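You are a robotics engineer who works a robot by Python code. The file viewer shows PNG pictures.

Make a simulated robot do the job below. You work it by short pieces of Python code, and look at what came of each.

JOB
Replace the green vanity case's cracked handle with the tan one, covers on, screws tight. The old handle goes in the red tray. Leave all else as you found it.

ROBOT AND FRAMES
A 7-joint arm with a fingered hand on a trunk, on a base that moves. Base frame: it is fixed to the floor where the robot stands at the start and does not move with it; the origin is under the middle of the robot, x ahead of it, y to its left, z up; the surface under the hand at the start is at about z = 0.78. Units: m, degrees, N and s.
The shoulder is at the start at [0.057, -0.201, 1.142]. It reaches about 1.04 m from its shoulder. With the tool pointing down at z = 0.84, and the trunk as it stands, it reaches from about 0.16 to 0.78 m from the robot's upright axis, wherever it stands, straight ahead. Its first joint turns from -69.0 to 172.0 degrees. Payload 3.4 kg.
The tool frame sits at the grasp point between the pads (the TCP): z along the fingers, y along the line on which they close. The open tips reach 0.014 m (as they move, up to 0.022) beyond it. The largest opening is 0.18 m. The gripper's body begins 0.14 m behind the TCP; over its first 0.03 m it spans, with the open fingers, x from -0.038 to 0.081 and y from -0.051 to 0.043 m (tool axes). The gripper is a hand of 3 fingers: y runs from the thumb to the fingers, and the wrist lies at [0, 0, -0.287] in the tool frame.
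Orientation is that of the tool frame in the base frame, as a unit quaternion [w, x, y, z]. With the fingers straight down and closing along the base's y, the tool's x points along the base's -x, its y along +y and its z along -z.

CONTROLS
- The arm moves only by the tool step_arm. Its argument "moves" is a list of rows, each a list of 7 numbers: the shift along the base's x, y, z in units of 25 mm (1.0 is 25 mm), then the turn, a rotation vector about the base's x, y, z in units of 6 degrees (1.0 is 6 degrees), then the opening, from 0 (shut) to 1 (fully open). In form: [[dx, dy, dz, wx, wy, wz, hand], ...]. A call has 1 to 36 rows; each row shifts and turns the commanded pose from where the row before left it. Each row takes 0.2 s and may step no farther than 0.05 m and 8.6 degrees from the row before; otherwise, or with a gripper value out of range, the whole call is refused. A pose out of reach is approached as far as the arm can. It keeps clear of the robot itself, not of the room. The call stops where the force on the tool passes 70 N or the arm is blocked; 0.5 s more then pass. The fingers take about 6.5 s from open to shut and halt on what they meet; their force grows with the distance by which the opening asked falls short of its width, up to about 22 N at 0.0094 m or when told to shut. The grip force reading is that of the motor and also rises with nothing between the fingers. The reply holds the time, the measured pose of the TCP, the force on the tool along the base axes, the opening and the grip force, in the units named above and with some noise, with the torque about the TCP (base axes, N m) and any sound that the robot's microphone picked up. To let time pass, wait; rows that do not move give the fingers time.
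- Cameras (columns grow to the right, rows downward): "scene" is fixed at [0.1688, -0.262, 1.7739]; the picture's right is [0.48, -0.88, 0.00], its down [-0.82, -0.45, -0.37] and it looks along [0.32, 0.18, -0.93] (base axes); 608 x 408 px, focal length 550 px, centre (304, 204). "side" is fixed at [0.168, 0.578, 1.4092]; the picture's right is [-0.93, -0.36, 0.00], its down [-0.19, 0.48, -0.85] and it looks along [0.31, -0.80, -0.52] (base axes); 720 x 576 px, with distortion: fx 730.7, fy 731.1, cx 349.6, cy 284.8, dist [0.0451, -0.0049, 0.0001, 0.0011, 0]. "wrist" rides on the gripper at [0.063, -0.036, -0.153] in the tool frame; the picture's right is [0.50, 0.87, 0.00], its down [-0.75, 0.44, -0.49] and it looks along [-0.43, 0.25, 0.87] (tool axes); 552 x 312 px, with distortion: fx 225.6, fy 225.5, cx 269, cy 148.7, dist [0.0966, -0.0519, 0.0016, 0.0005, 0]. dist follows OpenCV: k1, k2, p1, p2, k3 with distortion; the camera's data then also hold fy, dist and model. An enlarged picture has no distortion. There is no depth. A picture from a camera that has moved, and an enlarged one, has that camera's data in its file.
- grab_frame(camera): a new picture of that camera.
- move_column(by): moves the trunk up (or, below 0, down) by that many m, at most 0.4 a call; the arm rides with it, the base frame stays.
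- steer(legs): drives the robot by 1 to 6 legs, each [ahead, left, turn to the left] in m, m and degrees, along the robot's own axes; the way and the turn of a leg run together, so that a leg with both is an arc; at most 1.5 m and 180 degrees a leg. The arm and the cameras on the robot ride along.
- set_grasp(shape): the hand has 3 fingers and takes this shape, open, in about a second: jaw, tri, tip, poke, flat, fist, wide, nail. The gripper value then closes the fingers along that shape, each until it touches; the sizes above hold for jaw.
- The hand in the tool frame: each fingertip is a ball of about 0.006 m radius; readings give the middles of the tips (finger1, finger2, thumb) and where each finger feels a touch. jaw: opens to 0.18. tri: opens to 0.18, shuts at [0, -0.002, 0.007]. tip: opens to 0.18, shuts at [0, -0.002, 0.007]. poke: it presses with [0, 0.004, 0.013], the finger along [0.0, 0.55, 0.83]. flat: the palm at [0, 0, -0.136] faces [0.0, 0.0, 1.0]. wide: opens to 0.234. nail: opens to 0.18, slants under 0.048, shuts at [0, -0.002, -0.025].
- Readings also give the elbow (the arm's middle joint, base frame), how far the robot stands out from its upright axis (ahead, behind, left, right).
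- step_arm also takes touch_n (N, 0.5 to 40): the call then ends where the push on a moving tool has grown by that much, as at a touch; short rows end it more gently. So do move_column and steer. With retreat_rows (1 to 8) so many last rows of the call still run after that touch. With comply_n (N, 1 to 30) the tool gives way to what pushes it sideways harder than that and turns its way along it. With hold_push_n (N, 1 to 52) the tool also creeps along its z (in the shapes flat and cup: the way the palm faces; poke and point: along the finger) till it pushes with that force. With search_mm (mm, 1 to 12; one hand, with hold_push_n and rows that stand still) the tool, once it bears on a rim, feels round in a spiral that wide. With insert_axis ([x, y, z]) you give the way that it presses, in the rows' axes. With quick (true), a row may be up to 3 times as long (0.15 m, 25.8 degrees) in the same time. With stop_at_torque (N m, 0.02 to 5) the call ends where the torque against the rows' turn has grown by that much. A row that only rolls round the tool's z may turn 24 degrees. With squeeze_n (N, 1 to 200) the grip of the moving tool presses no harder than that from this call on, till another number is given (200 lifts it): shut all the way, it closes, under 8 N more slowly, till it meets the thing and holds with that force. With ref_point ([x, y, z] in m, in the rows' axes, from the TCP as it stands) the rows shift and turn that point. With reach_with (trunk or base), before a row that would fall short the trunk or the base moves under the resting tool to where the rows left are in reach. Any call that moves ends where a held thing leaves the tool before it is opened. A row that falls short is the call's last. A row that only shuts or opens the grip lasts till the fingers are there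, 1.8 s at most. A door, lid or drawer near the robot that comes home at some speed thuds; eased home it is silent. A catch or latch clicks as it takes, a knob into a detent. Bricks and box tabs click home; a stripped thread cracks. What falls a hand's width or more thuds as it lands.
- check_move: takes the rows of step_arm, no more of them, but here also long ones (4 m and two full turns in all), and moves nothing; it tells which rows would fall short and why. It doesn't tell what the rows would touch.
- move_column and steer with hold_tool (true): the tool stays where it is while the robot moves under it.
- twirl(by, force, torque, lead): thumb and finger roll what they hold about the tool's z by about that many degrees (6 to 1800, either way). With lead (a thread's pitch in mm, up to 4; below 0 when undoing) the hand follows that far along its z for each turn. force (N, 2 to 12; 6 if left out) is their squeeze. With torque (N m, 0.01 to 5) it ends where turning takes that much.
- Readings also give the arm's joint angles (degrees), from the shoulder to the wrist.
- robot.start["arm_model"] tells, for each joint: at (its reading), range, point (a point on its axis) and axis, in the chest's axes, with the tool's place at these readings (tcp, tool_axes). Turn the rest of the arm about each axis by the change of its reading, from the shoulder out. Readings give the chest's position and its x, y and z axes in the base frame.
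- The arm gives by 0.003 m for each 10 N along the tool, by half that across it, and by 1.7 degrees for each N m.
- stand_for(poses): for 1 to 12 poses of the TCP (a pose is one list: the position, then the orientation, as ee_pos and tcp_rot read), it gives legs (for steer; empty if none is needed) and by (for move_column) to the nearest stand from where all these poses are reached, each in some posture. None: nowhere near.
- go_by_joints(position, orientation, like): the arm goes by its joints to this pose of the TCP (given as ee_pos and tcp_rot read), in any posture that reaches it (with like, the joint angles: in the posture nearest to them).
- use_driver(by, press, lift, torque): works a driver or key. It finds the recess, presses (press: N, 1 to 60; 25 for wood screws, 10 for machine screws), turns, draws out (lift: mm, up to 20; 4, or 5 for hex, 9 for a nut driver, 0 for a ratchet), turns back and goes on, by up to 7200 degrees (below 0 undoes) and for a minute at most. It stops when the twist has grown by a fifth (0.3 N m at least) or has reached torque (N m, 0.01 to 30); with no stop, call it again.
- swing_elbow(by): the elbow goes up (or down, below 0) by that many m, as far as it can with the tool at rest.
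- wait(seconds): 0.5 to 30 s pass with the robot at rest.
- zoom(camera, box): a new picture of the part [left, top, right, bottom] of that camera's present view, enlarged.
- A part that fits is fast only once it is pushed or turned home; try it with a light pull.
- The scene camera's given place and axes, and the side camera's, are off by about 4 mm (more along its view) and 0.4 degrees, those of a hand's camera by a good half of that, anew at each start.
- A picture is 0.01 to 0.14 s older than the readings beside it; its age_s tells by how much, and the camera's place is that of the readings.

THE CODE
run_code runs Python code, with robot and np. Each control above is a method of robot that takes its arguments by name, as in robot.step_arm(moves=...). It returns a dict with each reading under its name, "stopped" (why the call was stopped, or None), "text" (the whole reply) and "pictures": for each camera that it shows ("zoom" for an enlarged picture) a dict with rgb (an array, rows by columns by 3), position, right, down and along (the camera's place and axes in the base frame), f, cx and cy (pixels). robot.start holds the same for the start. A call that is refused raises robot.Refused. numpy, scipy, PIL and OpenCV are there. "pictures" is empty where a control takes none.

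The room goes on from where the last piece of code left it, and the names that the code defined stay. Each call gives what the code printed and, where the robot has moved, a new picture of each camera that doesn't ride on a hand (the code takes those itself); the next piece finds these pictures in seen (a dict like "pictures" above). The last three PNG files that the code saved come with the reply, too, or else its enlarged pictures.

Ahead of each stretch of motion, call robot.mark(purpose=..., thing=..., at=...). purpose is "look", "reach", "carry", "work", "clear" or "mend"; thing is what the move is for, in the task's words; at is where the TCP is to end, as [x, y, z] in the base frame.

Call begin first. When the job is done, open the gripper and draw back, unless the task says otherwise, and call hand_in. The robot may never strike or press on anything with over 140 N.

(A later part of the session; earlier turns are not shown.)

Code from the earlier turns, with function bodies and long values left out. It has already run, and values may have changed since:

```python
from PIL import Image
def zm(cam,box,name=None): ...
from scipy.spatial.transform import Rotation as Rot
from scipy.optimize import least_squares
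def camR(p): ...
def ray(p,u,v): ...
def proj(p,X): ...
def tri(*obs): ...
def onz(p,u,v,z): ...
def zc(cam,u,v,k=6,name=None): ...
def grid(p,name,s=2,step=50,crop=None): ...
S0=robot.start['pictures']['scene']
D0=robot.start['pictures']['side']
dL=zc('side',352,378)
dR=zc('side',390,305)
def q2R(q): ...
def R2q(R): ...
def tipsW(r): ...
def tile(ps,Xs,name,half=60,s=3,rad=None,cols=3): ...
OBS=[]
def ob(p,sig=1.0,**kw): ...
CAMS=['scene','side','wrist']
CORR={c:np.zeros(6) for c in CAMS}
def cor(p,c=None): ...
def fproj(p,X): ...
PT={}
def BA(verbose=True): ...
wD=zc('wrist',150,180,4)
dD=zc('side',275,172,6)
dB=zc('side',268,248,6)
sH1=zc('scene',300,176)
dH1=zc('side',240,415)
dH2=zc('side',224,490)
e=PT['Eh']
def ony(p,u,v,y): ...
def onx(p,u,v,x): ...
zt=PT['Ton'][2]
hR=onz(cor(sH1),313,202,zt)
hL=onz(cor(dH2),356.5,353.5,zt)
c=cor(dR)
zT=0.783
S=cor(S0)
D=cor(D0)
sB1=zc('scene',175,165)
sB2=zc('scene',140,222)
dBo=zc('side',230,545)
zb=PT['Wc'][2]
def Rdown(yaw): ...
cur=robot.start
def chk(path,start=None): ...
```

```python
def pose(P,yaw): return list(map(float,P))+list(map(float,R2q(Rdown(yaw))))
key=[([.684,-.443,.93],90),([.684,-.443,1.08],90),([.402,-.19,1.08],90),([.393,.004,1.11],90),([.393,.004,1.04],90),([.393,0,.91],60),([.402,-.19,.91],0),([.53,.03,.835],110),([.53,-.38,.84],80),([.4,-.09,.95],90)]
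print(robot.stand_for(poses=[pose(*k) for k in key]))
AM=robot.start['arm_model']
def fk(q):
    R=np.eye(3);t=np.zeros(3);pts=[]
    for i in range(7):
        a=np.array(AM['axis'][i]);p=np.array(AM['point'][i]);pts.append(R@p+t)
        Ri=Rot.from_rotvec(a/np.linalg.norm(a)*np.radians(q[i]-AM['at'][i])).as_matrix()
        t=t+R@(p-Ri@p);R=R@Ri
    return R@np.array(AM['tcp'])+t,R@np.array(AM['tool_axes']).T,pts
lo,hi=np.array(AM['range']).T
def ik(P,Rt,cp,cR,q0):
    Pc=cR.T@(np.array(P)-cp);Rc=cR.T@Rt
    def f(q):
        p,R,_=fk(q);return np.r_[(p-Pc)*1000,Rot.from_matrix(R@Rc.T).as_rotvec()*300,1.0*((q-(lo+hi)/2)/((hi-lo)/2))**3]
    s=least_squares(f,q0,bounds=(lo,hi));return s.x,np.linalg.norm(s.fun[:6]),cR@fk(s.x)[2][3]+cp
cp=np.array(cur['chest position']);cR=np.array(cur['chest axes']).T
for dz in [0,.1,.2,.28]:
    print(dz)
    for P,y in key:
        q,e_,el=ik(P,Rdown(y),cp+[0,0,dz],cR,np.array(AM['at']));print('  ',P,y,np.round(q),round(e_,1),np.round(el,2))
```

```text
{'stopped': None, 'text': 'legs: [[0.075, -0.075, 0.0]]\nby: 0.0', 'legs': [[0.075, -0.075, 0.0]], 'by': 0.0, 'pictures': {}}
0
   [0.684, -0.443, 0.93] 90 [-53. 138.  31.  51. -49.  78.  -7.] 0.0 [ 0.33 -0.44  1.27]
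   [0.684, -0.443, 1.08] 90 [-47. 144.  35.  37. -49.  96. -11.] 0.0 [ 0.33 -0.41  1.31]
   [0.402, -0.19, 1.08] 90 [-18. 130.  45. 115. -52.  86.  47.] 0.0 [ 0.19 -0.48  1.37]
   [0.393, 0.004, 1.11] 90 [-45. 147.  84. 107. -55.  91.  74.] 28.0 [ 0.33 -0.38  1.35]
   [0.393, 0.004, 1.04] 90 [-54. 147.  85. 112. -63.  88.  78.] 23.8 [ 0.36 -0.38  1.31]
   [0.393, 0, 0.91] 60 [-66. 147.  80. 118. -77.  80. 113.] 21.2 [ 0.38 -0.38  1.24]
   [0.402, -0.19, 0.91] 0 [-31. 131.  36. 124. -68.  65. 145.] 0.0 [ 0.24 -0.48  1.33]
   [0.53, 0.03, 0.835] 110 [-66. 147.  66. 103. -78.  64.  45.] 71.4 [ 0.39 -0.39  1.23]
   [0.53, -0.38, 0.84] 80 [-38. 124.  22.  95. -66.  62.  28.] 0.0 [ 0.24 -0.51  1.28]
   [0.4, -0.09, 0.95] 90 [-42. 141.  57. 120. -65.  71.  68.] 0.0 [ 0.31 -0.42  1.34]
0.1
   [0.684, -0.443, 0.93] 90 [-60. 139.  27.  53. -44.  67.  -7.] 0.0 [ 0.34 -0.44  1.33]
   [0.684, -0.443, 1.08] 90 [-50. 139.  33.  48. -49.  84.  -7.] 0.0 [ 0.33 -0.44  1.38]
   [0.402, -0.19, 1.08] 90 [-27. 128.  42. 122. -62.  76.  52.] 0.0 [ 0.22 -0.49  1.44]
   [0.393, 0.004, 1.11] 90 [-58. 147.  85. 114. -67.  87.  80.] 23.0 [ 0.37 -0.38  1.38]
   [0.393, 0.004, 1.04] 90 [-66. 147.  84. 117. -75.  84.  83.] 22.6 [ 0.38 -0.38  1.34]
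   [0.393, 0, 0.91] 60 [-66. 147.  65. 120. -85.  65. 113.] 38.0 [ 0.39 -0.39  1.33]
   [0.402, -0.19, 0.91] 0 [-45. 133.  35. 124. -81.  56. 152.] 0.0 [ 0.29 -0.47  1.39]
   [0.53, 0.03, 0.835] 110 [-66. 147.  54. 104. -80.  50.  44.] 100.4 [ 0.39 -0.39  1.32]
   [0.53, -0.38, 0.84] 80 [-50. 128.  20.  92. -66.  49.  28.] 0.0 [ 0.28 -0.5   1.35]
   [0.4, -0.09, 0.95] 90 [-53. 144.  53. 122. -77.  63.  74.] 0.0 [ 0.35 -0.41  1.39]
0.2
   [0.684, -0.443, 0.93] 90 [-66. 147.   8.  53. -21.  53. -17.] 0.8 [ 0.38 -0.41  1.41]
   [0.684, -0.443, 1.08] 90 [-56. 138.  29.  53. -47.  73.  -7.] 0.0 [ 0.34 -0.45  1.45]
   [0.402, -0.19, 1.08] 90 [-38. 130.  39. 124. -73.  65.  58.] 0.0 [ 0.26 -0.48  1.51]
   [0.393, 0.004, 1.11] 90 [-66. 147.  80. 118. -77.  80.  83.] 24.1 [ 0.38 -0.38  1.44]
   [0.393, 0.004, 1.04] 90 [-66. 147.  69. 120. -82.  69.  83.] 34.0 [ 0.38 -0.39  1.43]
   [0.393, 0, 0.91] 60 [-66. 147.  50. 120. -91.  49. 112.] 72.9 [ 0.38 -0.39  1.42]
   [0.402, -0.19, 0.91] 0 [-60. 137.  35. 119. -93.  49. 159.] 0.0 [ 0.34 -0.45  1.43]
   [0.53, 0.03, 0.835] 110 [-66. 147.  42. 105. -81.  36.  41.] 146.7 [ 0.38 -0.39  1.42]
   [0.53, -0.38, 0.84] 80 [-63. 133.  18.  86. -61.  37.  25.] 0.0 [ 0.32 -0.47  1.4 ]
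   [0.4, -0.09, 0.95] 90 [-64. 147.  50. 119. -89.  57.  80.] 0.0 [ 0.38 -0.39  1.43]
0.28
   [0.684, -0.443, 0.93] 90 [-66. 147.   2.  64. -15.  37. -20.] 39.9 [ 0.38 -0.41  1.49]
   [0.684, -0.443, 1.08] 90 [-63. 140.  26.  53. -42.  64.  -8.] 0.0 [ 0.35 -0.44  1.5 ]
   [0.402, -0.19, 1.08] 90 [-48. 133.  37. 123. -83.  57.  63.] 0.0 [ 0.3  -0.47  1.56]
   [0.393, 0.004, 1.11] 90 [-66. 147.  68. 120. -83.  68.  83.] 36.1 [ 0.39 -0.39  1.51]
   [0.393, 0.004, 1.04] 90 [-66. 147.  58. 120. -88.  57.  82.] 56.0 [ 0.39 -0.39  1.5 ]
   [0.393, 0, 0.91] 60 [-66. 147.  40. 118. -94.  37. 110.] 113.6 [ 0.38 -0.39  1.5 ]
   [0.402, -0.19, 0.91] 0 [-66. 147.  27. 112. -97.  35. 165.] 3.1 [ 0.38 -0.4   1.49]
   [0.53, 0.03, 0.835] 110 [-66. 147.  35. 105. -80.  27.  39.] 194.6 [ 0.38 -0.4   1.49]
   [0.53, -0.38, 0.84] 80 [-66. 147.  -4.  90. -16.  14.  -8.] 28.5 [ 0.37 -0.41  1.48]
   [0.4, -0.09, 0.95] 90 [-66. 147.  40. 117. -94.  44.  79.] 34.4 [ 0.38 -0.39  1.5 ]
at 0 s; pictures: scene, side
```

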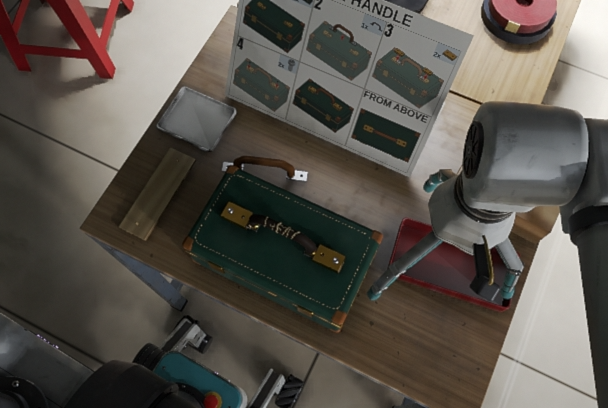

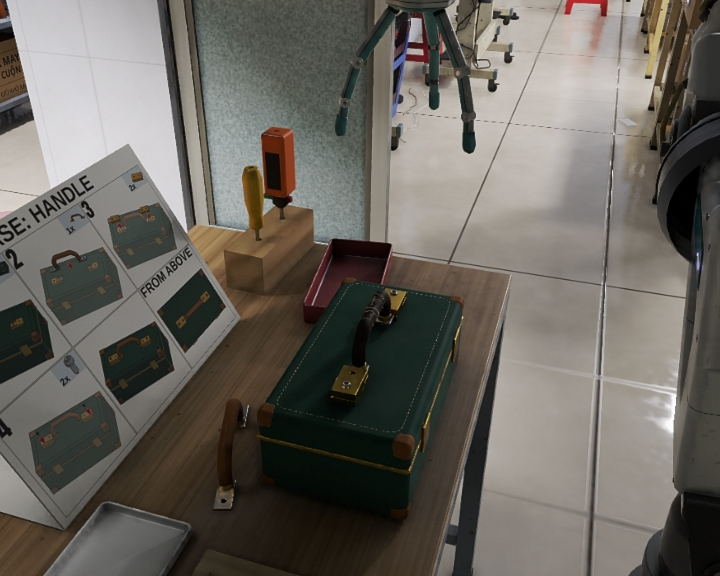

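```python
for dz in [0]:
  for yaw0 in [0,90]:
    print(dz,yaw0)
    for P,y in key:
        q,e_,el=ik(P,Rdown(y-90+yaw0 if y==90 else y),cp+[0,0,dz],cR,np.array([110,45,-110,80,-40,85,40.]));print('  ',P,y,np.round(q),round(e_,1),np.round(el,2))
for dy,th in [(0.12,0),(0.16,0),(0.2,0),(0.1,12)]:
    Rz=Rot.from_euler('z',th,degrees=True).as_matrix();print(dy,th)
    for P,y in key:
        q,e_,el=ik(P,Rdown(y),Rz@cp+[0,dy,0],Rz@cR,np.array(AM['at']));print('  ',P,y,np.round(q),round(e_,1),np.round(el,2))
zc('wrist',142,160,6,'a.png');zm('side',[262,185,302,215],'b.png')
```

```text
0 0
   [0.684, -0.443, 0.93] 90 [ 109.   49. -100.   48.  -83.   94.   89.] 0.0 [ 0.33 -0.47  1.19]
   [0.684, -0.443, 1.08] 90 [ 122.   41. -107.   34.  -79.  106.   82.] 0.0 [ 0.34 -0.43  1.27]
   [0.402, -0.19, 1.08] 90 [ 137.   56. -103.  113.  -62.  100.  147.] 0.0 [ 0.25 -0.5   1.29]
   [0.393, 0.004, 1.11] 90 [ 144.   26. -107.  104.  -49.   87.  160.] 0.0 [ 0.31 -0.34  1.4 ]
   [0.393, 0.004, 1.04] 90 [ 139.   26. -110.  110.  -54.   80.  163.] 0.0 [ 0.33 -0.35  1.37]
   [0.393, 0, 0.91] 60 [ 116.   28. -102.  115.  -76.   81.  115.] 0.0 [ 0.4  -0.35  1.25]
   [0.402, -0.19, 0.91] 0 [ 114.   60. -101.  123.  -81.   89.  152.] 0.0 [ 0.27 -0.52  1.2 ]
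   [0.53, 0.03, 0.835] 110 [ 104.   21. -102.   89.  -84.   81.   47.] 0.0 [ 0.43 -0.31  1.18]
   [0.53, -0.38, 0.84] 80 [ 97.  70. -92.  94. -90.  88.  33.] 0.0 [ 0.22 -0.55  1.14]
   [0.4, -0.09, 0.95] 90 [ 125.   42. -108.  120.  -71.   82.  163.] 0.0 [ 0.33 -0.44  1.28]
0 90
   [0.684, -0.443, 0.93] 90 [ 108.   49. -100.   48.  -83.   94.   -1.] 0.0 [ 0.33 -0.47  1.19]
   [0.684, -0.443, 1.08] 90 [ 122.   41. -107.   34.  -79.  106.   -8.] 0.0 [ 0.34 -0.43  1.27]
   [0.402, -0.19, 1.08] 90 [133.  56. -98. 113. -63. 102.  58.] 0.0 [ 0.25 -0.5   1.28]
   [0.393, 0.004, 1.11] 90 [135.  27. -96. 103. -55.  94.  75.] 0.0 [ 0.34 -0.35  1.36]
   [0.393, 0.004, 1.04] 90 [128.  28. -97. 109. -62.  88.  79.] 0.0 [ 0.36 -0.35  1.32]
   [0.393, 0, 0.91] 60 [ 116.   28. -102.  115.  -76.   81.  115.] 0.0 [ 0.4  -0.35  1.25]
   [0.402, -0.19, 0.91] 0 [ 114.   60. -101.  123.  -81.   89.  152.] 0.0 [ 0.27 -0.52  1.2 ]
   [0.53, 0.03, 0.835] 110 [ 104.   21. -102.   89.  -84.   81.   47.] 0.0 [ 0.43 -0.31  1.18]
   [0.53, -0.38, 0.84] 80 [ 97.  70. -92.  94. -90.  88.  33.] 0.0 [ 0.22 -0.55  1.14]
   [0.4, -0.09, 0.95] 90 [ 119.   43. -100.  120.  -74.   87.   75.] 0.0 [ 0.34 -0.44  1.25]
0.12 0
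   [0.684, -0.443, 0.93] 90 [-59. 141.  12.  29. -26.  82. -29.] 0.0 [ 0.35 -0.32  1.24]
   [0.684, -0.443, 1.08] 90 [-58. 147. -11.   7.  -3. 102. -35.] 9.4 [ 0.36 -0.3   1.25]
   [0.402, -0.19, 1.08] 90 [  1. 123.  20. 112. -55.  88.  29.] 0.0 [ 0.11 -0.4   1.36]
   [0.393, 0.004, 1.11] 90 [-24. 138.  58. 112. -48.  87.  56.] 0.0 [ 0.23 -0.32  1.39]
   [0.393, 0.004, 1.04] 90 [-30. 137.  56. 118. -55.  80.  60.] 0.0 [ 0.25 -0.32  1.37]
   [0.393, 0, 0.91] 60 [-42. 138.  51. 124. -69.  67.  97.] 0.0 [ 0.3  -0.32  1.32]
   [0.402, -0.19, 0.91] 0 [-12. 118.  13. 121. -70.  70. 126.] 0.0 [ 0.15 -0.42  1.31]
   [0.53, 0.03, 0.835] 110 [-62. 147.  58.  98. -74.  68.  37.] 0.0 [ 0.38 -0.27  1.25]
   [0.53, -0.38, 0.84] 80 [-33. 119.  12.  83. -62.  64.   9.] 0.0 [ 0.2  -0.42  1.27]
   [0.4, -0.09, 0.95] 90 [-27. 126.  38. 123. -66.  73.  51.] 0.0 [ 0.21 -0.38  1.33]
0.16 0
   [0.684, -0.443, 0.93] 90 [-66. 147. -33.  19.  23.  87. -42.] 0.3 [ 0.36 -0.27  1.21]
   [0.684, -0.443, 1.08] 90 [ -66.  147. -139.   10.  128.  108.  -42.] 20.1 [ 0.35 -0.27  1.26]
   [0.402, -0.19, 1.08] 90 [  7. 123.  11. 109. -55.  89.  22.] 0.0 [ 0.09 -0.36  1.36]
   [0.393, 0.004, 1.11] 90 [-20. 134.  52. 113. -49.  88.  51.] 0.0 [ 0.2  -0.3   1.39]
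   [0.393, 0.004, 1.04] 90 [-25. 132.  50. 119. -55.  81.  55.] 0.0 [ 0.22 -0.31  1.37]
   [0.393, 0, 0.91] 60 [-37. 132.  45. 125. -70.  67.  92.] 0.0 [ 0.27 -0.31  1.32]
   [0.402, -0.19, 0.91] 0 [ -4. 116.   4. 119. -71.  71. 119.] 0.0 [ 0.12 -0.39  1.3 ]
   [0.53, 0.03, 0.835] 110 [-56. 144.  49. 100. -71.  64.  32.] 0.0 [ 0.36 -0.25  1.27]
   [0.53, -0.38, 0.84] 80 [-32. 118.   9.  78. -59.  65.   3.] 0.0 [ 0.2  -0.38  1.26]
   [0.4, -0.09, 0.95] 90 [-20. 122.  30. 123. -67.  74.  45.] 0.0 [ 0.18 -0.36  1.32]
0.2 0
   [0.684, -0.443, 0.93] 90 [-66. 147. -46.  21.  36.  85. -47.] 15.3 [ 0.36 -0.23  1.21]
   [0.684, -0.443, 1.08] 90 [ -66.  147. -123.   14.  111.  105.  -47.] 33.9 [ 0.35 -0.23  1.25]
   [0.402, -0.19, 1.08] 90 [ 12. 123.   4. 106. -56.  89.  16.] 0.0 [ 0.07 -0.32  1.35]
   [0.393, 0.004, 1.11] 90 [-14. 130.  45. 113. -49.  89.  46.] 0.0 [ 0.17 -0.28  1.38]
   [0.393, 0.004, 1.04] 90 [-20. 128.  43. 119. -56.  82.  49.] 0.0 [ 0.19 -0.29  1.36]
   [0.393, 0, 0.91] 60 [-32. 127.  38. 126. -70.  68.  85.] 0.0 [ 0.23 -0.3   1.32]
   [0.402, -0.19, 0.91] 0 [  3. 115.  -5. 115. -71.  72. 112.] 0.0 [ 0.1  -0.35  1.3 ]
   [0.53, 0.03, 0.835] 110 [-53. 140.  45. 101. -70.  63.  27.] 0.0 [ 0.34 -0.23  1.28]
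   [0.53, -0.38, 0.84] 80 [-33. 118.   7.  72. -56.  65.  -4.] 0.0 [ 0.2  -0.34  1.26]
   [0.4, -0.09, 0.95] 90 [-13. 118.  21. 121. -67.  76.  38.] 0.0 [ 0.15 -0.33  1.31]
0.1 12
   [0.684, -0.443, 0.93] 90 [-39. 124.   5.  46. -41.  78. -21.] 0.0 [ 0.34 -0.36  1.27]
   [0.684, -0.443, 1.08] 90 [-35. 132.   0.  31. -34.  95. -28.] 0.0 [ 0.35 -0.32  1.31]
   [0.402, -0.19, 1.08] 90 [ 28. 123.  -6. 118. -55.  91.  32.] 0.0 [ 0.12 -0.41  1.34]
   [0.393, 0.004, 1.11] 90 [-14. 131.  47. 117. -48.  88.  63.] 0.0 [ 0.27 -0.33  1.39]
   [0.393, 0.004, 1.04] 90 [-19. 129.  46. 124. -55.  81.  67.] 0.0 [ 0.29 -0.34  1.36]
   [0.393, 0, 0.91] 60 [-32. 129.  40. 130. -71.  67. 104.] 0.0 [ 0.34 -0.33  1.32]
   [0.402, -0.19, 0.91] 0 [ 21. 116. -21. 128. -72.  71. 129.] 0.0 [ 0.16 -0.43  1.31]
   [0.53, 0.03, 0.835] 110 [-51. 138.  43. 106. -72.  62.  41.] 0.0 [ 0.41 -0.27  1.28]
   [0.53, -0.38, 0.84] 80 [  7. 110. -25.  91. -69.  67.  14.] 0.0 [ 0.2  -0.44  1.26]
   [0.4, -0.09, 0.95] 90 [ -7. 117.  19. 130. -68.  76.  57.] 0.0 [ 0.24 -0.4   1.31]
at 0 s; pictures: a.png, b.png
```

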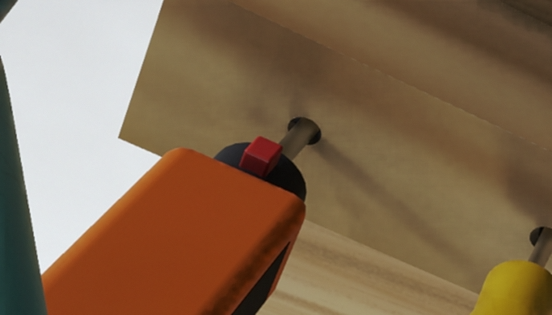

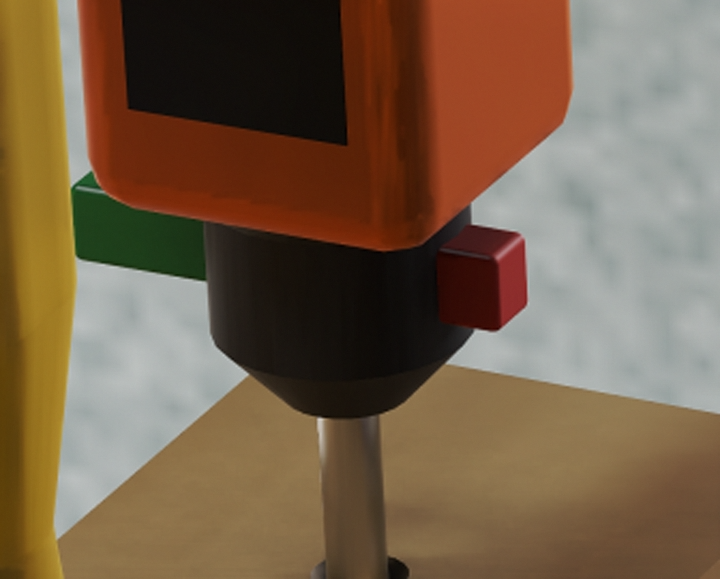

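```python
E=np.array([0.6845,-0.4432,0])
qg,e_,el=ik([E[0],E[1],1.075],Rdown(90),cp,cR,np.array([110,45,-110,80,-40,85,40.]));print(qg,e_)
q0=np.array(AM['at'])
for s in np.linspace(0,1,11):
    p,R,pts=fk(q0+(qg-q0)*s);print(round(s,1),cR@p+cp,cR@R[:,2],cR@pts[3]+cp)
```

```text
[ 121.9791   41.3281 -106.7615   34.9961  -79.3993  105.1717   -7.6451] 0.004596211735894667
0.0 [ 0.4173 -0.31    1.0975] [ 0.0016 -0.0043 -1.    ] [ 0.1072 -0.4888  1.3945]
0.1 [ 0.4312 -0.3944  1.1109] [ 0.1041  0.1044 -0.9891] [ 0.062  -0.5284  1.3466]
0.2 [ 0.4362 -0.4638  1.0956] [ 0.1769  0.214  -0.9607] [ 0.0392 -0.5585  1.2871]
0.3 [ 0.4458 -0.5079  1.0575] [ 0.2132  0.3211 -0.9227] [ 0.0411 -0.5779  1.2252]
0.4 [ 0.4675 -0.5233  1.0096] [ 0.2098  0.4159 -0.8849] [ 0.0668 -0.5861  1.1704]
0.5 [ 0.5013 -0.5136  0.9659] [ 0.1692  0.4834 -0.8589] [ 0.1116 -0.5833  1.1312]
0.6 [ 0.5424 -0.4882  0.9371] [ 0.1027  0.5069 -0.8558] [ 0.1683 -0.5699  1.1135]
0.7 [ 0.5853 -0.4594  0.9295] [ 0.031   0.4721 -0.881 ] [ 0.2281 -0.5468  1.12  ]
0.8 [ 0.6258 -0.4386  0.9472] [-0.0213  0.3718 -0.928 ] [ 0.2818 -0.5152  1.1501]
0.9 [ 0.6607 -0.4329  0.9941] [-0.0337  0.2096 -0.9772] [ 0.3217 -0.4765  1.2   ]
1.0 [ 0.6846 -0.4432  1.075 ] [ 0. -0. -1.] [ 0.3417 -0.4322  1.2635]
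at 0 s; pictures: none, as the robot has not moved
```

```python
qg,e_,el=ik([0.56,-0.44,1.09],Rdown(90),cp,cR,np.array([110,45,-110,80,-40,85,40.]));print(qg,e_)
robot.mark(purpose='reach',thing='electric driver',at=[0.6845,-0.4432,0.935])
try:
    cur=robot.go_by_joints(position=[0.56,-0.44,1.09],orientation=[float(x) for x in R2q(Rdown(90))],like=[float(x) for x in qg])
    print(cur['text'])
except robot.Refused as ex: print('refused',ex)
```

```text
[ 132.6321   61.3671 -107.3784   70.6703  -78.9023  108.8183    8.5797] 0.003633449452677202
time_s: 6.4
ee_pos: [0.561, -0.4398, 1.0893]
tcp_rot: [0.001, -0.706, 0.709, 0.0]
contact_force: [-0.2, 0.6, -0.1]
torque: [-0.01, 0.01, 0.04]
finger_gap: 0.1801
gripper_force: 0.0
shape: jaw
fingertips: [[0.0828, 0.0476, 0.0065], [-0.084, 0.0476, 0.0064], [-0.0007, -0.0953, 0.0068]]
joint angles: [130.6, 61.6, -103.1, 71.7, -80.4, 110.5, 10.2]
elbow: [0.2366, -0.5253, 1.2527]
trunk travel left (down, up): [-0.25, 0.292]
robot x, y, heading: [0.0015, 0.0007, -0.0]
stands out: [0.664, 0.255, 0.238, 0.603]
chest position: [0.0413, -0.0071, 1.1438]
chest axes: [[0.9919, 0.0007, -0.1272], [0.0, 1.0, 0.0058], [0.1272, -0.0058, 0.9919]]
at 6 s; pictures: scene, side
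```

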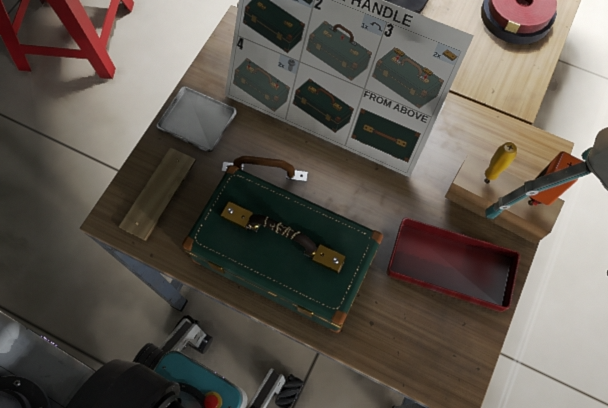

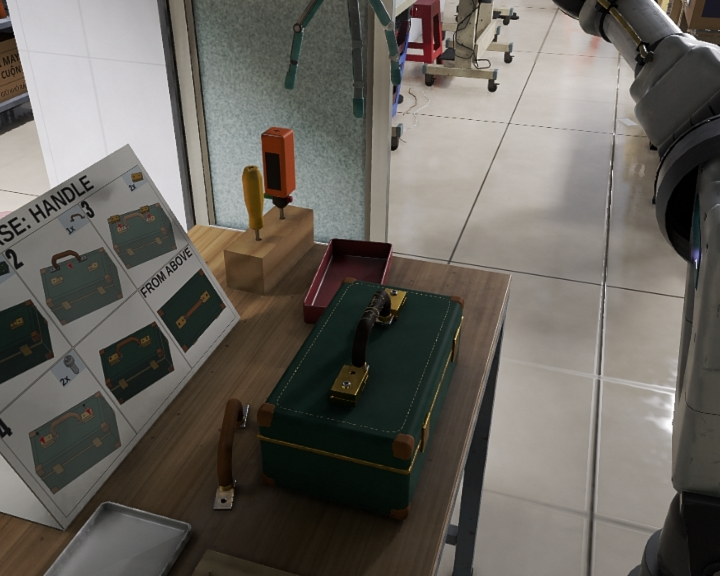

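```python
CP=np.array([0.56,-0.44,1.09]);CR=Rdown(90);CG=1.0
def show(r,extra=True):
    keep=[l for l in r['text'].split('\n') if not any(l.startswith(k) for k in ['elbow','trunk','robot x','stands','chest','shape'])]
    print('\n'.join(keep))
def mkrows(way,g=None,v=0.2,w=35,n=None,tail=0,ease=True,blend=0.0):
    # way: list of (P, R or None); smooth start and stop, rounded corners
    Ps=[CP.copy()];Rs=[CR]
    for P,R in way: Ps.append(np.array(P,float));Rs.append(Rs[-1] if R is None else R)
    dur=[max(np.linalg.norm(Ps[i+1]-Ps[i])/v,np.degrees(Rot.from_matrix(Rs[i+1]@Rs[i].T).magnitude())/w,1e-6) for i in range(len(way))]
    T=np.r_[0,np.cumsum(dur)]
    N=n or max(1,int(np.ceil(T[-1]/0.2*(1.25 if ease else 1))))
    wt=np.ones(N)
    if ease and N>=3:
        x=(np.arange(N)+.5)/N; wt=np.minimum(1,np.minimum(x,1-x)/0.2)
    ts=np.cumsum(wt)/wt.sum()*T[-1]
    def at(t):
        t=min(max(t,0),T[-1]);i=min(np.searchsorted(T,t,side='right')-1,len(way)-1);s=(t-T[i])/dur[i]
        return Ps[i]+(Ps[i+1]-Ps[i])*s,Rot.from_rotvec(Rot.from_matrix(Rs[i+1]@Rs[i].T).as_rotvec()*s).as_matrix()@Rs[i]
    rows=[];p,R=Ps[0],Rs[0];g=CG if g is None else g
    for k,t in enumerate(ts):
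        P,Rn=at(t)
        if blend:
            h=min(blend/v,t,T[-1]-t);P=np.mean([at(t+x)[0] for x in np.linspace(-h,h,11)],0)
        gg=g(t/T[-1],P) if callable(g) else g
        rows.append([float(x) for x in list((P-p)/.025)+list(np.degrees(Rot.from_matrix(Rn@R.T).as_rotvec())/6)+[gg]]);p,R=P,Rn
    rows+=[[0,0,0,0,0,0,rows[-1][6]]]*tail
    return rows,p,R
def go(way,g=None,v=0.2,w=35,n=None,tail=0,ease=True,blend=0.0,quiet=False,**kw):
    global CP,CR,CG,cur
    rows,p,R=mkrows(way,g,v,w,n,tail,ease,blend)
    cur=robot.step_arm(moves=rows,**kw)
    CG=rows[-1][6]
    if cur['stopped'] or 'hold_push_n' in kw or 'comply_n' in kw:
        CP=np.array(cur['ee_pos']);CR=R if np.degrees(Rot.from_matrix(q2R(cur['tcp_rot'])@R.T).magnitude())<0.5 else q2R(cur['tcp_rot'])
    else: CP,CR=p,R
    if not quiet or cur['stopped']: show(cur)
    print('rows',len(rows),'err mm',np.round((np.array(cur['ee_pos'])-p)*1000,1),'deg',np.round(np.degrees(Rot.from_matrix(q2R(cur['tcp_rot'])@R.T).as_rotvec()),2))
    return cur
def look(cam,X,k=6,name=None):
    p=robot.grab_frame(camera=cam)['pictures'][cam] if cam=='wrist' else dict({'scene':S0,'side':D0}[cam])
    p['cam']=cam
    u,v=proj(cor(p),np.array(X,float))[0]
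    return zc(cam,u,v,k,name)
go([([E[0],E[1],1.05],None)],g=0.42,n=10)
w=cur['pictures'].get('wrist') or robot.grab_frame(camera='wrist')['pictures']['wrist']
Image.fromarray(w['rgb']).resize((1104,624),Image.LANCZOS).save('a.png')
wE=look('wrist',[E[0],E[1],0.94],4);grid(wE,'b.png',2,40)
zm('side',[200,0,360,230],'c.png')
```

```text
time_s: 9.0
ee_pos: [0.6857, -0.4426, 1.0502]
tcp_rot: [0.001, -0.706, 0.709, 0.001]
contact_force: [0.0, 0.5, -0.1]
torque: [0.02, 0.02, 0.02]
finger_gap: 0.0754
gripper_force: 0.1
fingertips: [[0.0378, 0.0222, 0.0069], [-0.0383, 0.0223, 0.0071], [-0.0008, -0.0443, 0.0064]]
joint angles: [120.0, 43.7, -103.2, 39.9, -81.7, 104.2, -4.5]
joints allow a turn about the tool's z of: [180.0, -160.0]
rows 10 err mm [1.2 0.6 0.2] deg [ 0.16 -0.   -0.24]
at 9 s; pictures: scene, side, a.png, b.png, c.png
```

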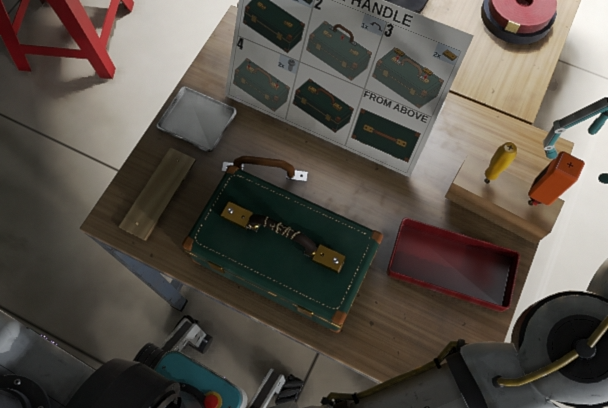

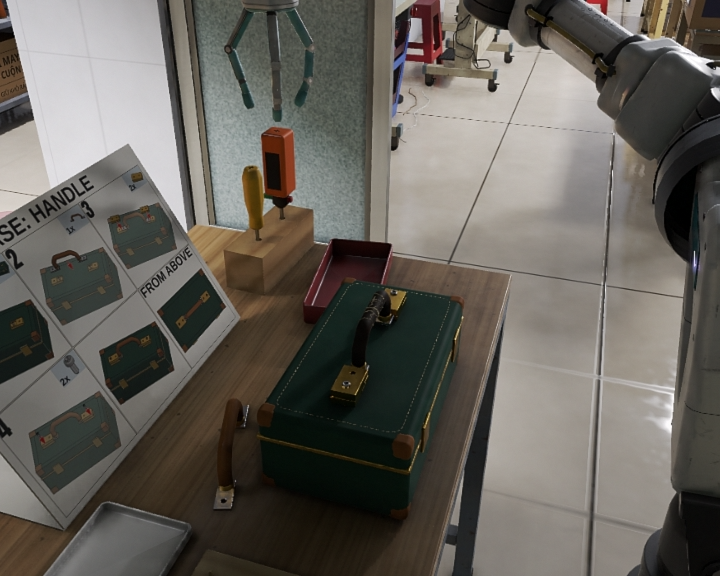

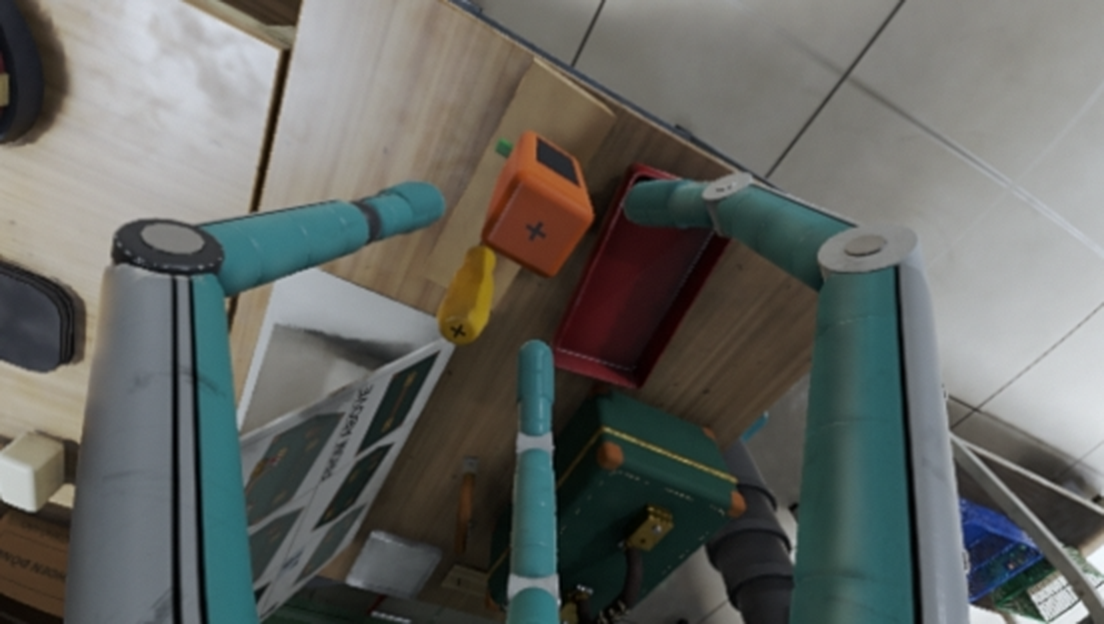

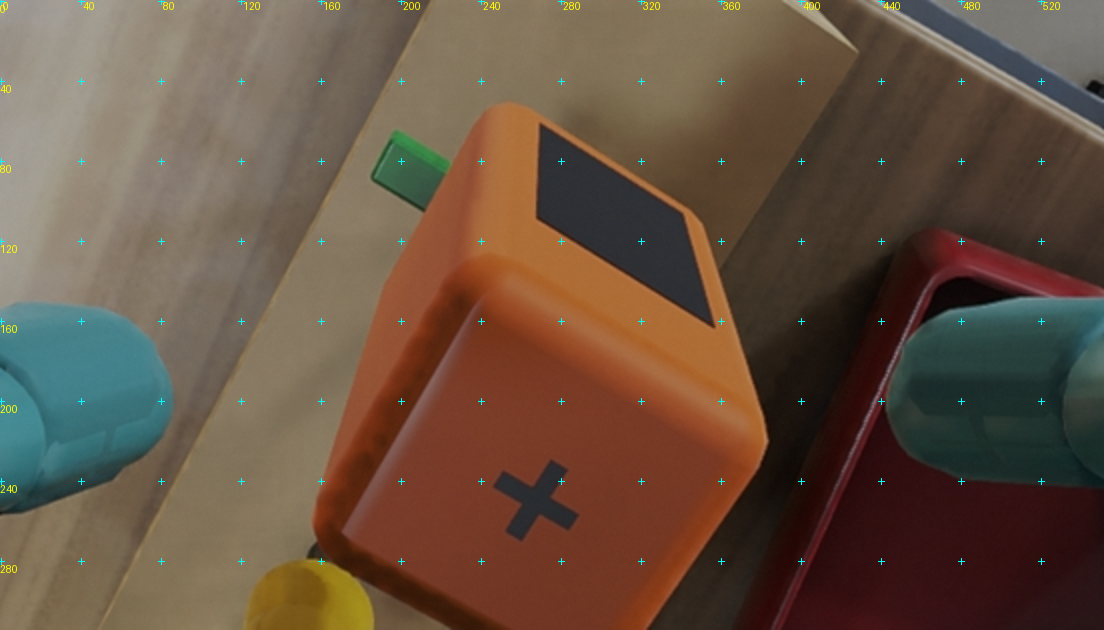

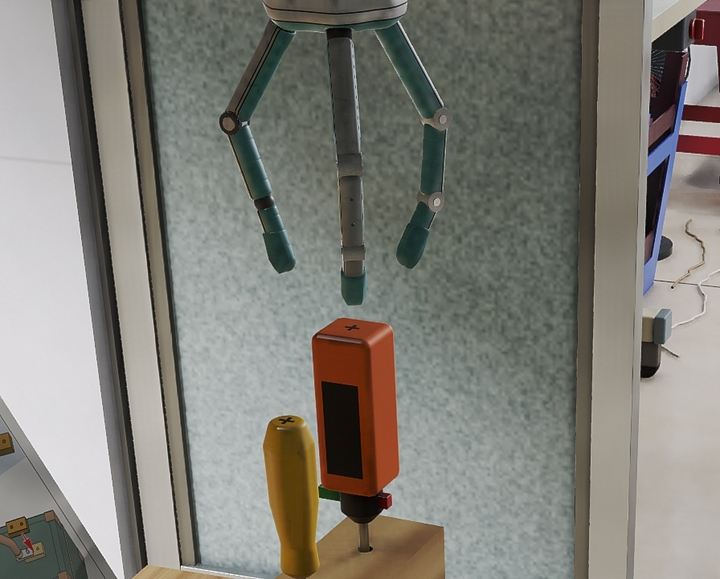

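```python
sE=zc('scene',545,175,6);grid(sE,'a.png',2,40)
wE2=look('wrist',[E[0],E[1]+0.02,1.0],2.5);grid(wE2,'b.png',2,40)
wR2=look('wrist',PT['Rs'],6);grid(wR2,'c.png',4,20,(170,60,380,300))
```

```text
at 9 s; pictures: a.png, b.png, c.png
```

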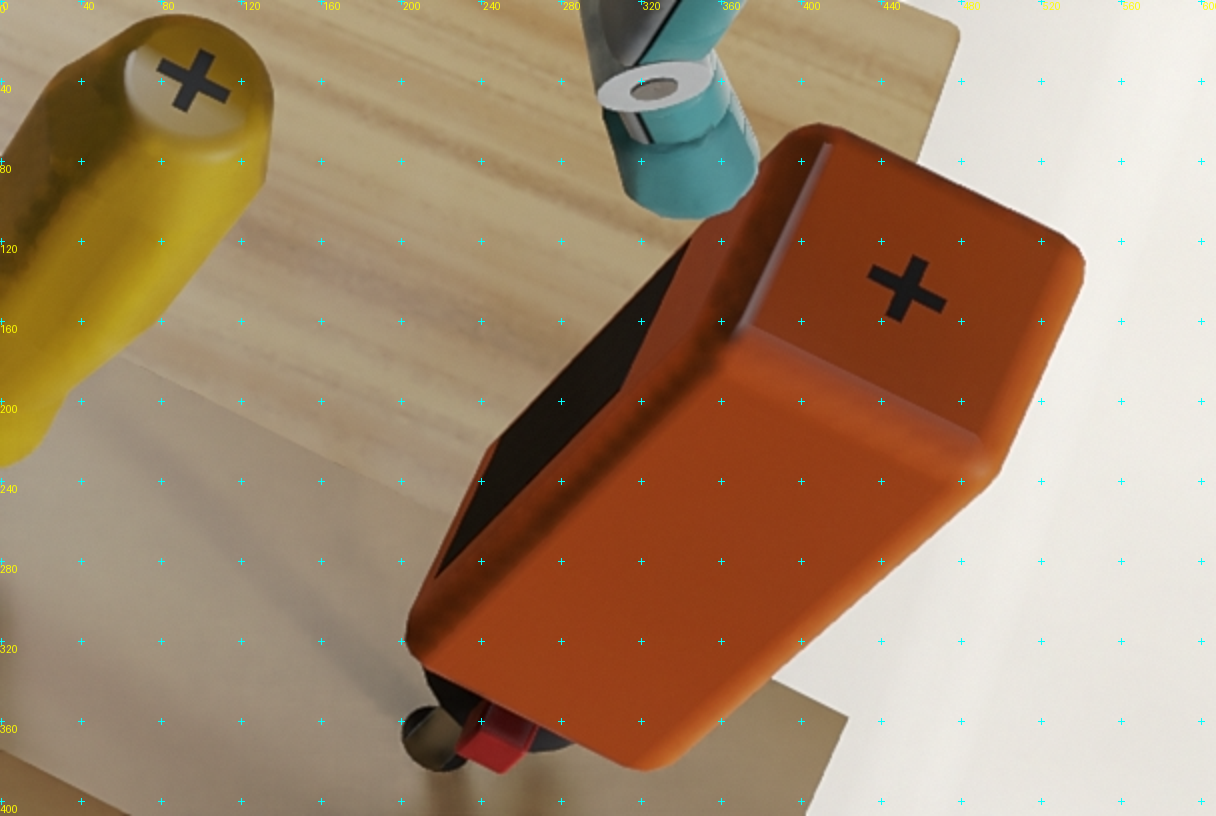

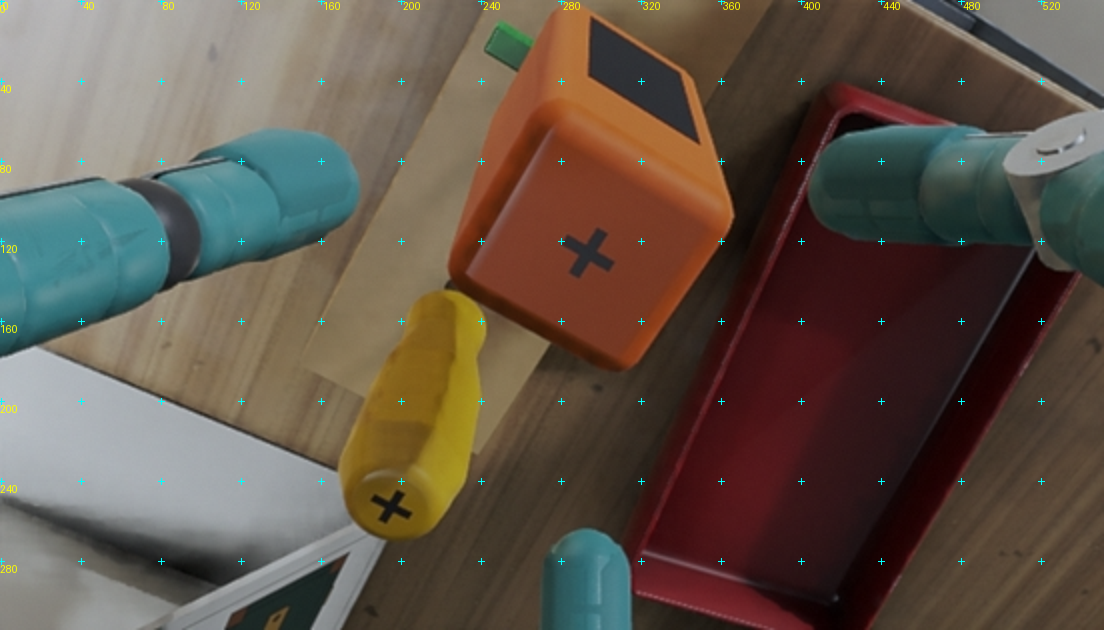

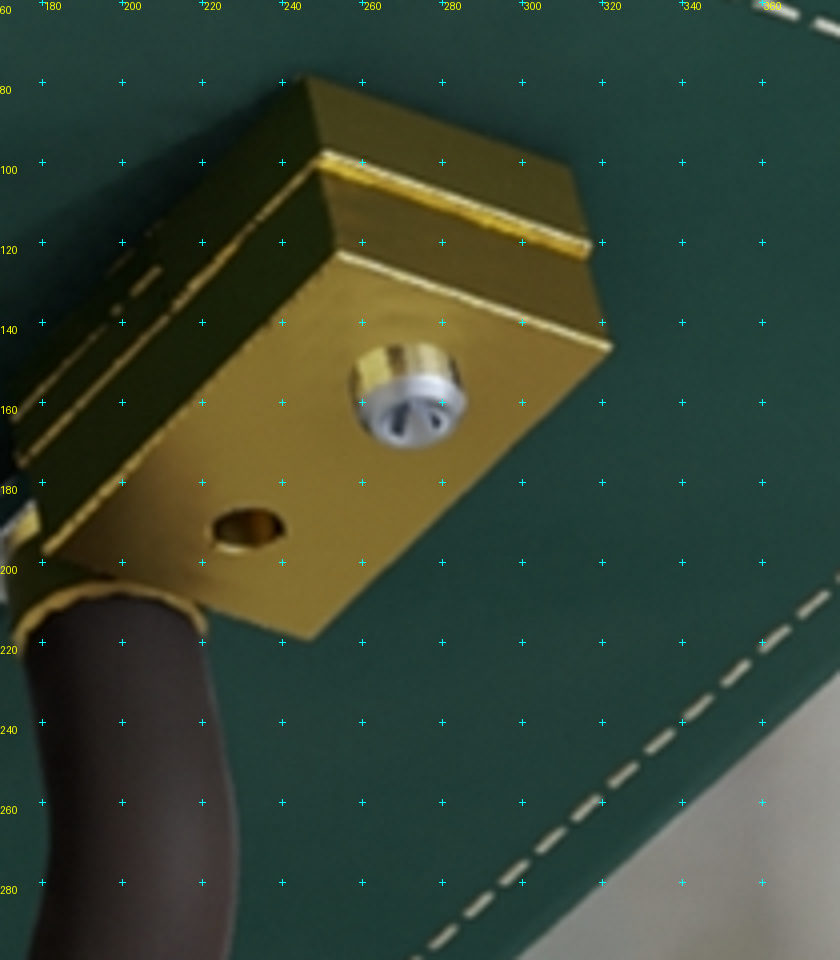

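```python
ob(sE,Et=(453,144),Mt=(96,40));ob(dD,Et=(371,42),Mt=(215.5,261.5));ob(wE,1.5,Et=(267.5,250));ob(wE2,1,Mt=(195,253))
ob(sE,Bnr=(423.5,358));ob(dB,Bnr=(630,58));ob(wE,1.5,Bnr=(428.5,25))
ob(wR2,2.5,Rof=(254,123),Ron=(322.5,146.5),Rin=(247,219.5),Rif=(180,197.5),Rs=(273,164),Rp=(231.5,191.5))
BA()
t=PT['Et'];c=cor(wE)
for y in [t[1]-0.019,t[1]-0.02,t[1]-0.021]:
    print([ony(c,*uv,y) for uv in [(267.5,108),(356.5,163.5),(341,106),(269.5,61)]])
a,b=onz(c,267.5,108,t[2]-0.031),onz(c,356.5,163.5,t[2]-0.031);print(a,b,np.degrees(np.arctan2(*(a-b)[[1,0]])))
print('green end',onz(c,185,88,t[2]-.1125),onz(c,195,70,t[2]-.1125))
c=cor(sE)
print('silhouette',[onz(c,*uv,t[2]-0.004)-t for uv in [(470,88),(520,188)]])
```

```text
scene [ 32.2907 -47.7078 -17.3493] [-3.0809 -2.2356  2.0025]
side [14.1211 34.7332 38.5942] [ 2.5209 -0.8153  1.3343]
wrist [16.1161  4.7179 -7.9982] [ 0.1106 -1.8691 -0.7135]
Bfl [ 0.7136 -0.3063  0.8735] sd mm [0.8 0.7 1.4] res [0.3, 0.2]
Bnl [ 0.6473 -0.3058  0.8703] sd mm [0.6 0.6 1.3] res [0.5, 0.4]
Bnr [ 0.6604 -0.4943  0.8791] sd mm [0.6 0.7 1.3] res [65.1, 54.2, 21.5]
Eh [ 0.6797 -0.4428  0.8735] sd mm [0.9 0.9 1.4] res [0.8, 0.6]
Et [ 0.6752 -0.4459  1.0188] sd mm [0.5 0.6 1. ] res [21.7, 16.6, 10.3]
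Lif [ 0.4046 -0.025   0.917 ] sd mm [0.7 0.7 1.1] res [7.4, 4.5]
Lin [ 0.3779 -0.0252  0.9167] sd mm [0.8 0.8 1.1] res [4.1, 2.5]
Lof [0.4016 0.0207 0.9182] sd mm [0.8 0.8 1.1] res [13.0, 7.5]
Lon [0.3749 0.0209 0.9182] sd mm [0.8 0.9 1.1] res [9.6, 5.5]
Lp [ 0.3905 -0.0142  0.9173] sd mm [0.7 0.8 1.1] res [6.9, 4.1]
Ls [0.3889 0.0098 0.9216] sd mm [0.8 0.8 1.1] res [11.1, 6.5]
Mh [ 0.6803 -0.3582  0.8726] sd mm [0.7 0.7 1.3] res [0.2, 0.2]
Mt [ 0.6785 -0.3583  0.9895] sd mm [0.4 0.5 1.1] res [19.7, 13.0, 11.0]
Rif [ 0.411  -0.1522  0.9139] sd mm [0.6 0.6 1.2] res [3.8, 3.8, 1.3]
Rin [ 0.3847 -0.1531  0.9144] sd mm [0.6 0.5 1. ] res [8.9, 8.8, 3.9, 2.8]
Rof [ 0.4137 -0.198   0.9152] sd mm [0.6 0.5 1. ] res [12.0, 9.4, 1.1, 2.5]
Ron [ 0.3869 -0.1988  0.9144] sd mm [0.6 0.5 1. ] res [13.2, 12.5, 2.5, 3.3]
Rp [ 0.3976 -0.1635  0.9136] sd mm [0.6 0.6 1.2] res [3.8, 3.8, 1.6]
Rs [ 0.3999 -0.1876  0.9186] sd mm [0.6 0.5 1. ] res [11.0, 9.2, 0.7, 2.9]
Tin [ 0.5266 -0.016   0.8066] sd mm [0.7 0.8 1.4] res [15.9, 9.4]
Ton [ 0.5413 -0.0533  0.8063] sd mm [0.6 0.7 1.4] res [19.9, 12.2]
Wc [0.4721 0.1603 0.8153] sd mm [1.  1.2 1.7] res [2.1, 1.0]
Wp1 [0.4512 0.1879 0.8263] sd mm [1.  1.2 1.6] res [11.0, 5.0]
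fix [-0.8 -4.4 -3.7 -0.1 -1.9  0.3 -1.5  3.3 -4.3  2.7 -6.  -0.7]
[array([ 0.6913, -0.4649,  0.9806]), array([ 0.6652, -0.4649,  0.9841]), array([ 0.6676, -0.4649,  0.9254]), array([ 0.6932, -0.4649,  0.9221])]
[array([ 0.6916, -0.4659,  0.9853]), array([ 0.6661, -0.4659,  0.9886]), array([ 0.6685, -0.4659,  0.9311]), array([ 0.6935, -0.4659,  0.9279])]
[array([ 0.692 , -0.4669,  0.9899]), array([ 0.667 , -0.4669,  0.9932]), array([ 0.6693, -0.4669,  0.9369]), array([ 0.6938, -0.4669,  0.9337])]
[ 0.6918 -0.4664  0.9878] [ 0.6659 -0.4657  0.9878] -1.6155440575631133
green end [ 0.7122 -0.4409  0.9063] [ 0.7119 -0.4476  0.9063]
silhouette [array([ 0.0128, -0.0002, -0.004 ]), array([-0.0079, -0.0203, -0.004 ])]
at 9 s; pictures: none, as the robot has not moved
```

```python
OBS[:]=[o for o in OBS if o[0]!='Bnr']
for c_ in CAMS: CORR[c_]=np.zeros(6)
BA()
t=PT['Et'];c=cor(wE)
for y in [t[1]-0.019,t[1]-0.02,t[1]-0.021]:
    print([ony(c,*uv,y) for uv in [(267.5,108),(356.5,163.5),(341,106),(269.5,61)]])
a,b=onz(c,267.5,108,t[2]-0.030),onz(c,356.5,163.5,t[2]-0.030);print(a,b,np.degrees(np.arctan2(*(a-b)[[1,0]])))
print('green end',onz(c,185,88,t[2]-.1125),onz(c,195,70,t[2]-.1125))
c=cor(sE)
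print('silhouette',[onz(c,*uv,t[2]-0.003)-t for uv in [(470,88),(520,188)]])
```

```text
scene [0.4565 0.7275 0.4476] [-0.1346 -0.2257 -0.3069]
side [-0.5956 -1.0091  0.4397] [-0.0571  0.0283 -0.054 ]
wrist [1.6154 0.355  2.5207] [ 0.0002  0.0087 -0.0386]
Bfl [ 0.7205 -0.3036  0.8531] sd mm [0.8 0.7 1.5] res [0.7, 0.5]
Bnl [ 0.6519 -0.3036  0.8525] sd mm [0.7 0.6 1.4] res [0.3, 0.2]
Eh [ 0.6835 -0.4412  0.8525] sd mm [0.9 1.  1.6] res [0.0, 0.0]
Et [ 0.6844 -0.4407  1.0085] sd mm [0.5 0.6 1.1] res [0.3, 0.4, 0.1]
Lif [ 0.4075 -0.0286  0.9088] sd mm [0.7 0.8 1.1] res [0.4, 0.2]
Lin [ 0.3799 -0.0302  0.9085] sd mm [0.8 0.8 1.1] res [0.3, 0.2]
Lof [0.4051 0.0169 0.9089] sd mm [0.8 0.9 1.2] res [0.1, 0.1]
Lon [0.3775 0.0155 0.9088] sd mm [0.8 0.9 1.2] res [0.1, 0.1]
Lp [ 0.3931 -0.0186  0.9088] sd mm [0.8 0.8 1.2] res [0.1, 0.0]
Ls [0.3918 0.0052 0.913 ] sd mm [0.8 0.9 1.2] res [0.1, 0.1]
Mh [ 0.6853 -0.3563  0.8528] sd mm [0.8 0.7 1.5] res [0.3, 0.2]
Mt [ 0.6875 -0.3528  0.9787] sd mm [0.4 0.5 1.1] res [0.3, 0.2, 0.3]
Rif [ 0.4137 -0.1541  0.9093] sd mm [0.6 0.6 1.2] res [0.3, 0.3, 0.1]
Rin [ 0.3861 -0.1555  0.9092] sd mm [0.6 0.6 1. ] res [0.6, 0.2, 0.4, 0.2]
Rof [ 0.4158 -0.1996  0.9091] sd mm [0.6 0.5 1. ] res [0.4, 0.3, 0.4, 0.2]
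Ron [ 0.3885 -0.201   0.909 ] sd mm [0.6 0.6 1. ] res [0.2, 0.2, 0.3, 0.2]
Rp [ 0.4003 -0.1657  0.9096] sd mm [0.6 0.6 1.2] res [0.2, 0.3, 0.3]
Rs [ 0.4016 -0.1896  0.913 ] sd mm [0.6 0.5 1. ] res [0.6, 0.0, 0.6, 0.3]
Tin [ 0.5352 -0.0154  0.7862] sd mm [0.8 0.9 1.5] res [0.1, 0.1]
Ton [ 0.55   -0.0526  0.7865] sd mm [0.7 0.9 1.5] res [0.2, 0.1]
Wc [0.4823 0.1624 0.7897] sd mm [1.1 1.3 1.9] res [0.5, 0.3]
Wp1 [0.4613 0.19   0.8003] sd mm [1.1 1.3 1.8] res [0.4, 0.2]
fix [ 0.2 -0.1  0.8 -0.   0.2  0.4  1.1 -0.1  1.   0.3 -0.9 -0.4]
[array([ 0.6955, -0.4597,  0.9672]), array([ 0.6692, -0.4597,  0.971 ]), array([ 0.6689, -0.4597,  0.9059]), array([ 0.6951, -0.4597,  0.9023])]
[array([ 0.6961, -0.4607,  0.9722]), array([ 0.6703, -0.4607,  0.9759]), array([ 0.67  , -0.4607,  0.9122]), array([ 0.6957, -0.4607,  0.9087])]
[array([ 0.6966, -0.4617,  0.9772]), array([ 0.6714, -0.4617,  0.9809]), array([ 0.6711, -0.4617,  0.9186]), array([ 0.6962, -0.4617,  0.9151])]
[ 0.6967 -0.462   0.9785] [ 0.6709 -0.4613  0.9785] -1.629478661508963
green end [ 0.7143 -0.4377  0.896 ] [ 0.714  -0.4444  0.896 ]
silhouette [array([ 0.0197,  0.0008, -0.003 ]), array([-0.0015, -0.0199, -0.003 ])]
at 9 s; pictures: none, as the robot has not moved
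```

```python
GD=np.array([0.687,-0.4415,0.935]);RD=Rdown(88.6)
go([([GD[0],GD[1],1.02],RD),(GD,RD)],g=0.35,v=0.12,quiet=True)
go([(GD,RD)],g=0.0,n=1,tail=3)
print(tipsW(cur))
look('side',[.684,-.441,.93],4,'a.png');look('wrist',[.684,-.441,.92],2,'b.png');
```

```text
rows 6 err mm [ 0.2 -0.1 -0.9] deg [ 0.16 -0.    0.27]
time_s: 13.7
ee_pos: [0.6885, -0.4422, 0.9338]
tcp_rot: [0.0, -0.7, 0.714, 0.002]
contact_force: [0.1, 0.9, -2.1]
mean force: [0.26, -0.04, -0.06]
torque: [0.01, 0.04, -0.02]
finger_gap: 0.037
gripper_force: 21.6
fingertips: [[0.0249, 0.0137, 0.0069], [-0.0241, 0.0138, 0.0071], [-0.0003, -0.0153, 0.0044]]
touch: [[0.0218, 0.0138, 0.0068], [-0.0201, 0.0134, 0.0074], [0.0008, -0.0131, 0.0063]]
joint angles: [111.6, 48.4, -105.3, 49.1, -80.1, 92.9, 0.8]
joints allow a turn about the tool's z of: [170.0, -170.0]
rows 4 err mm [ 1.5 -0.7 -1.2] deg [0.16 0.16 0.27]
[[ 0.6743 -0.4668  0.9269]
 [ 0.6752 -0.4178  0.9268]
 [ 0.7038 -0.4422  0.9294]]
at 14 s; pictures: scene, side, a.png, b.png
```

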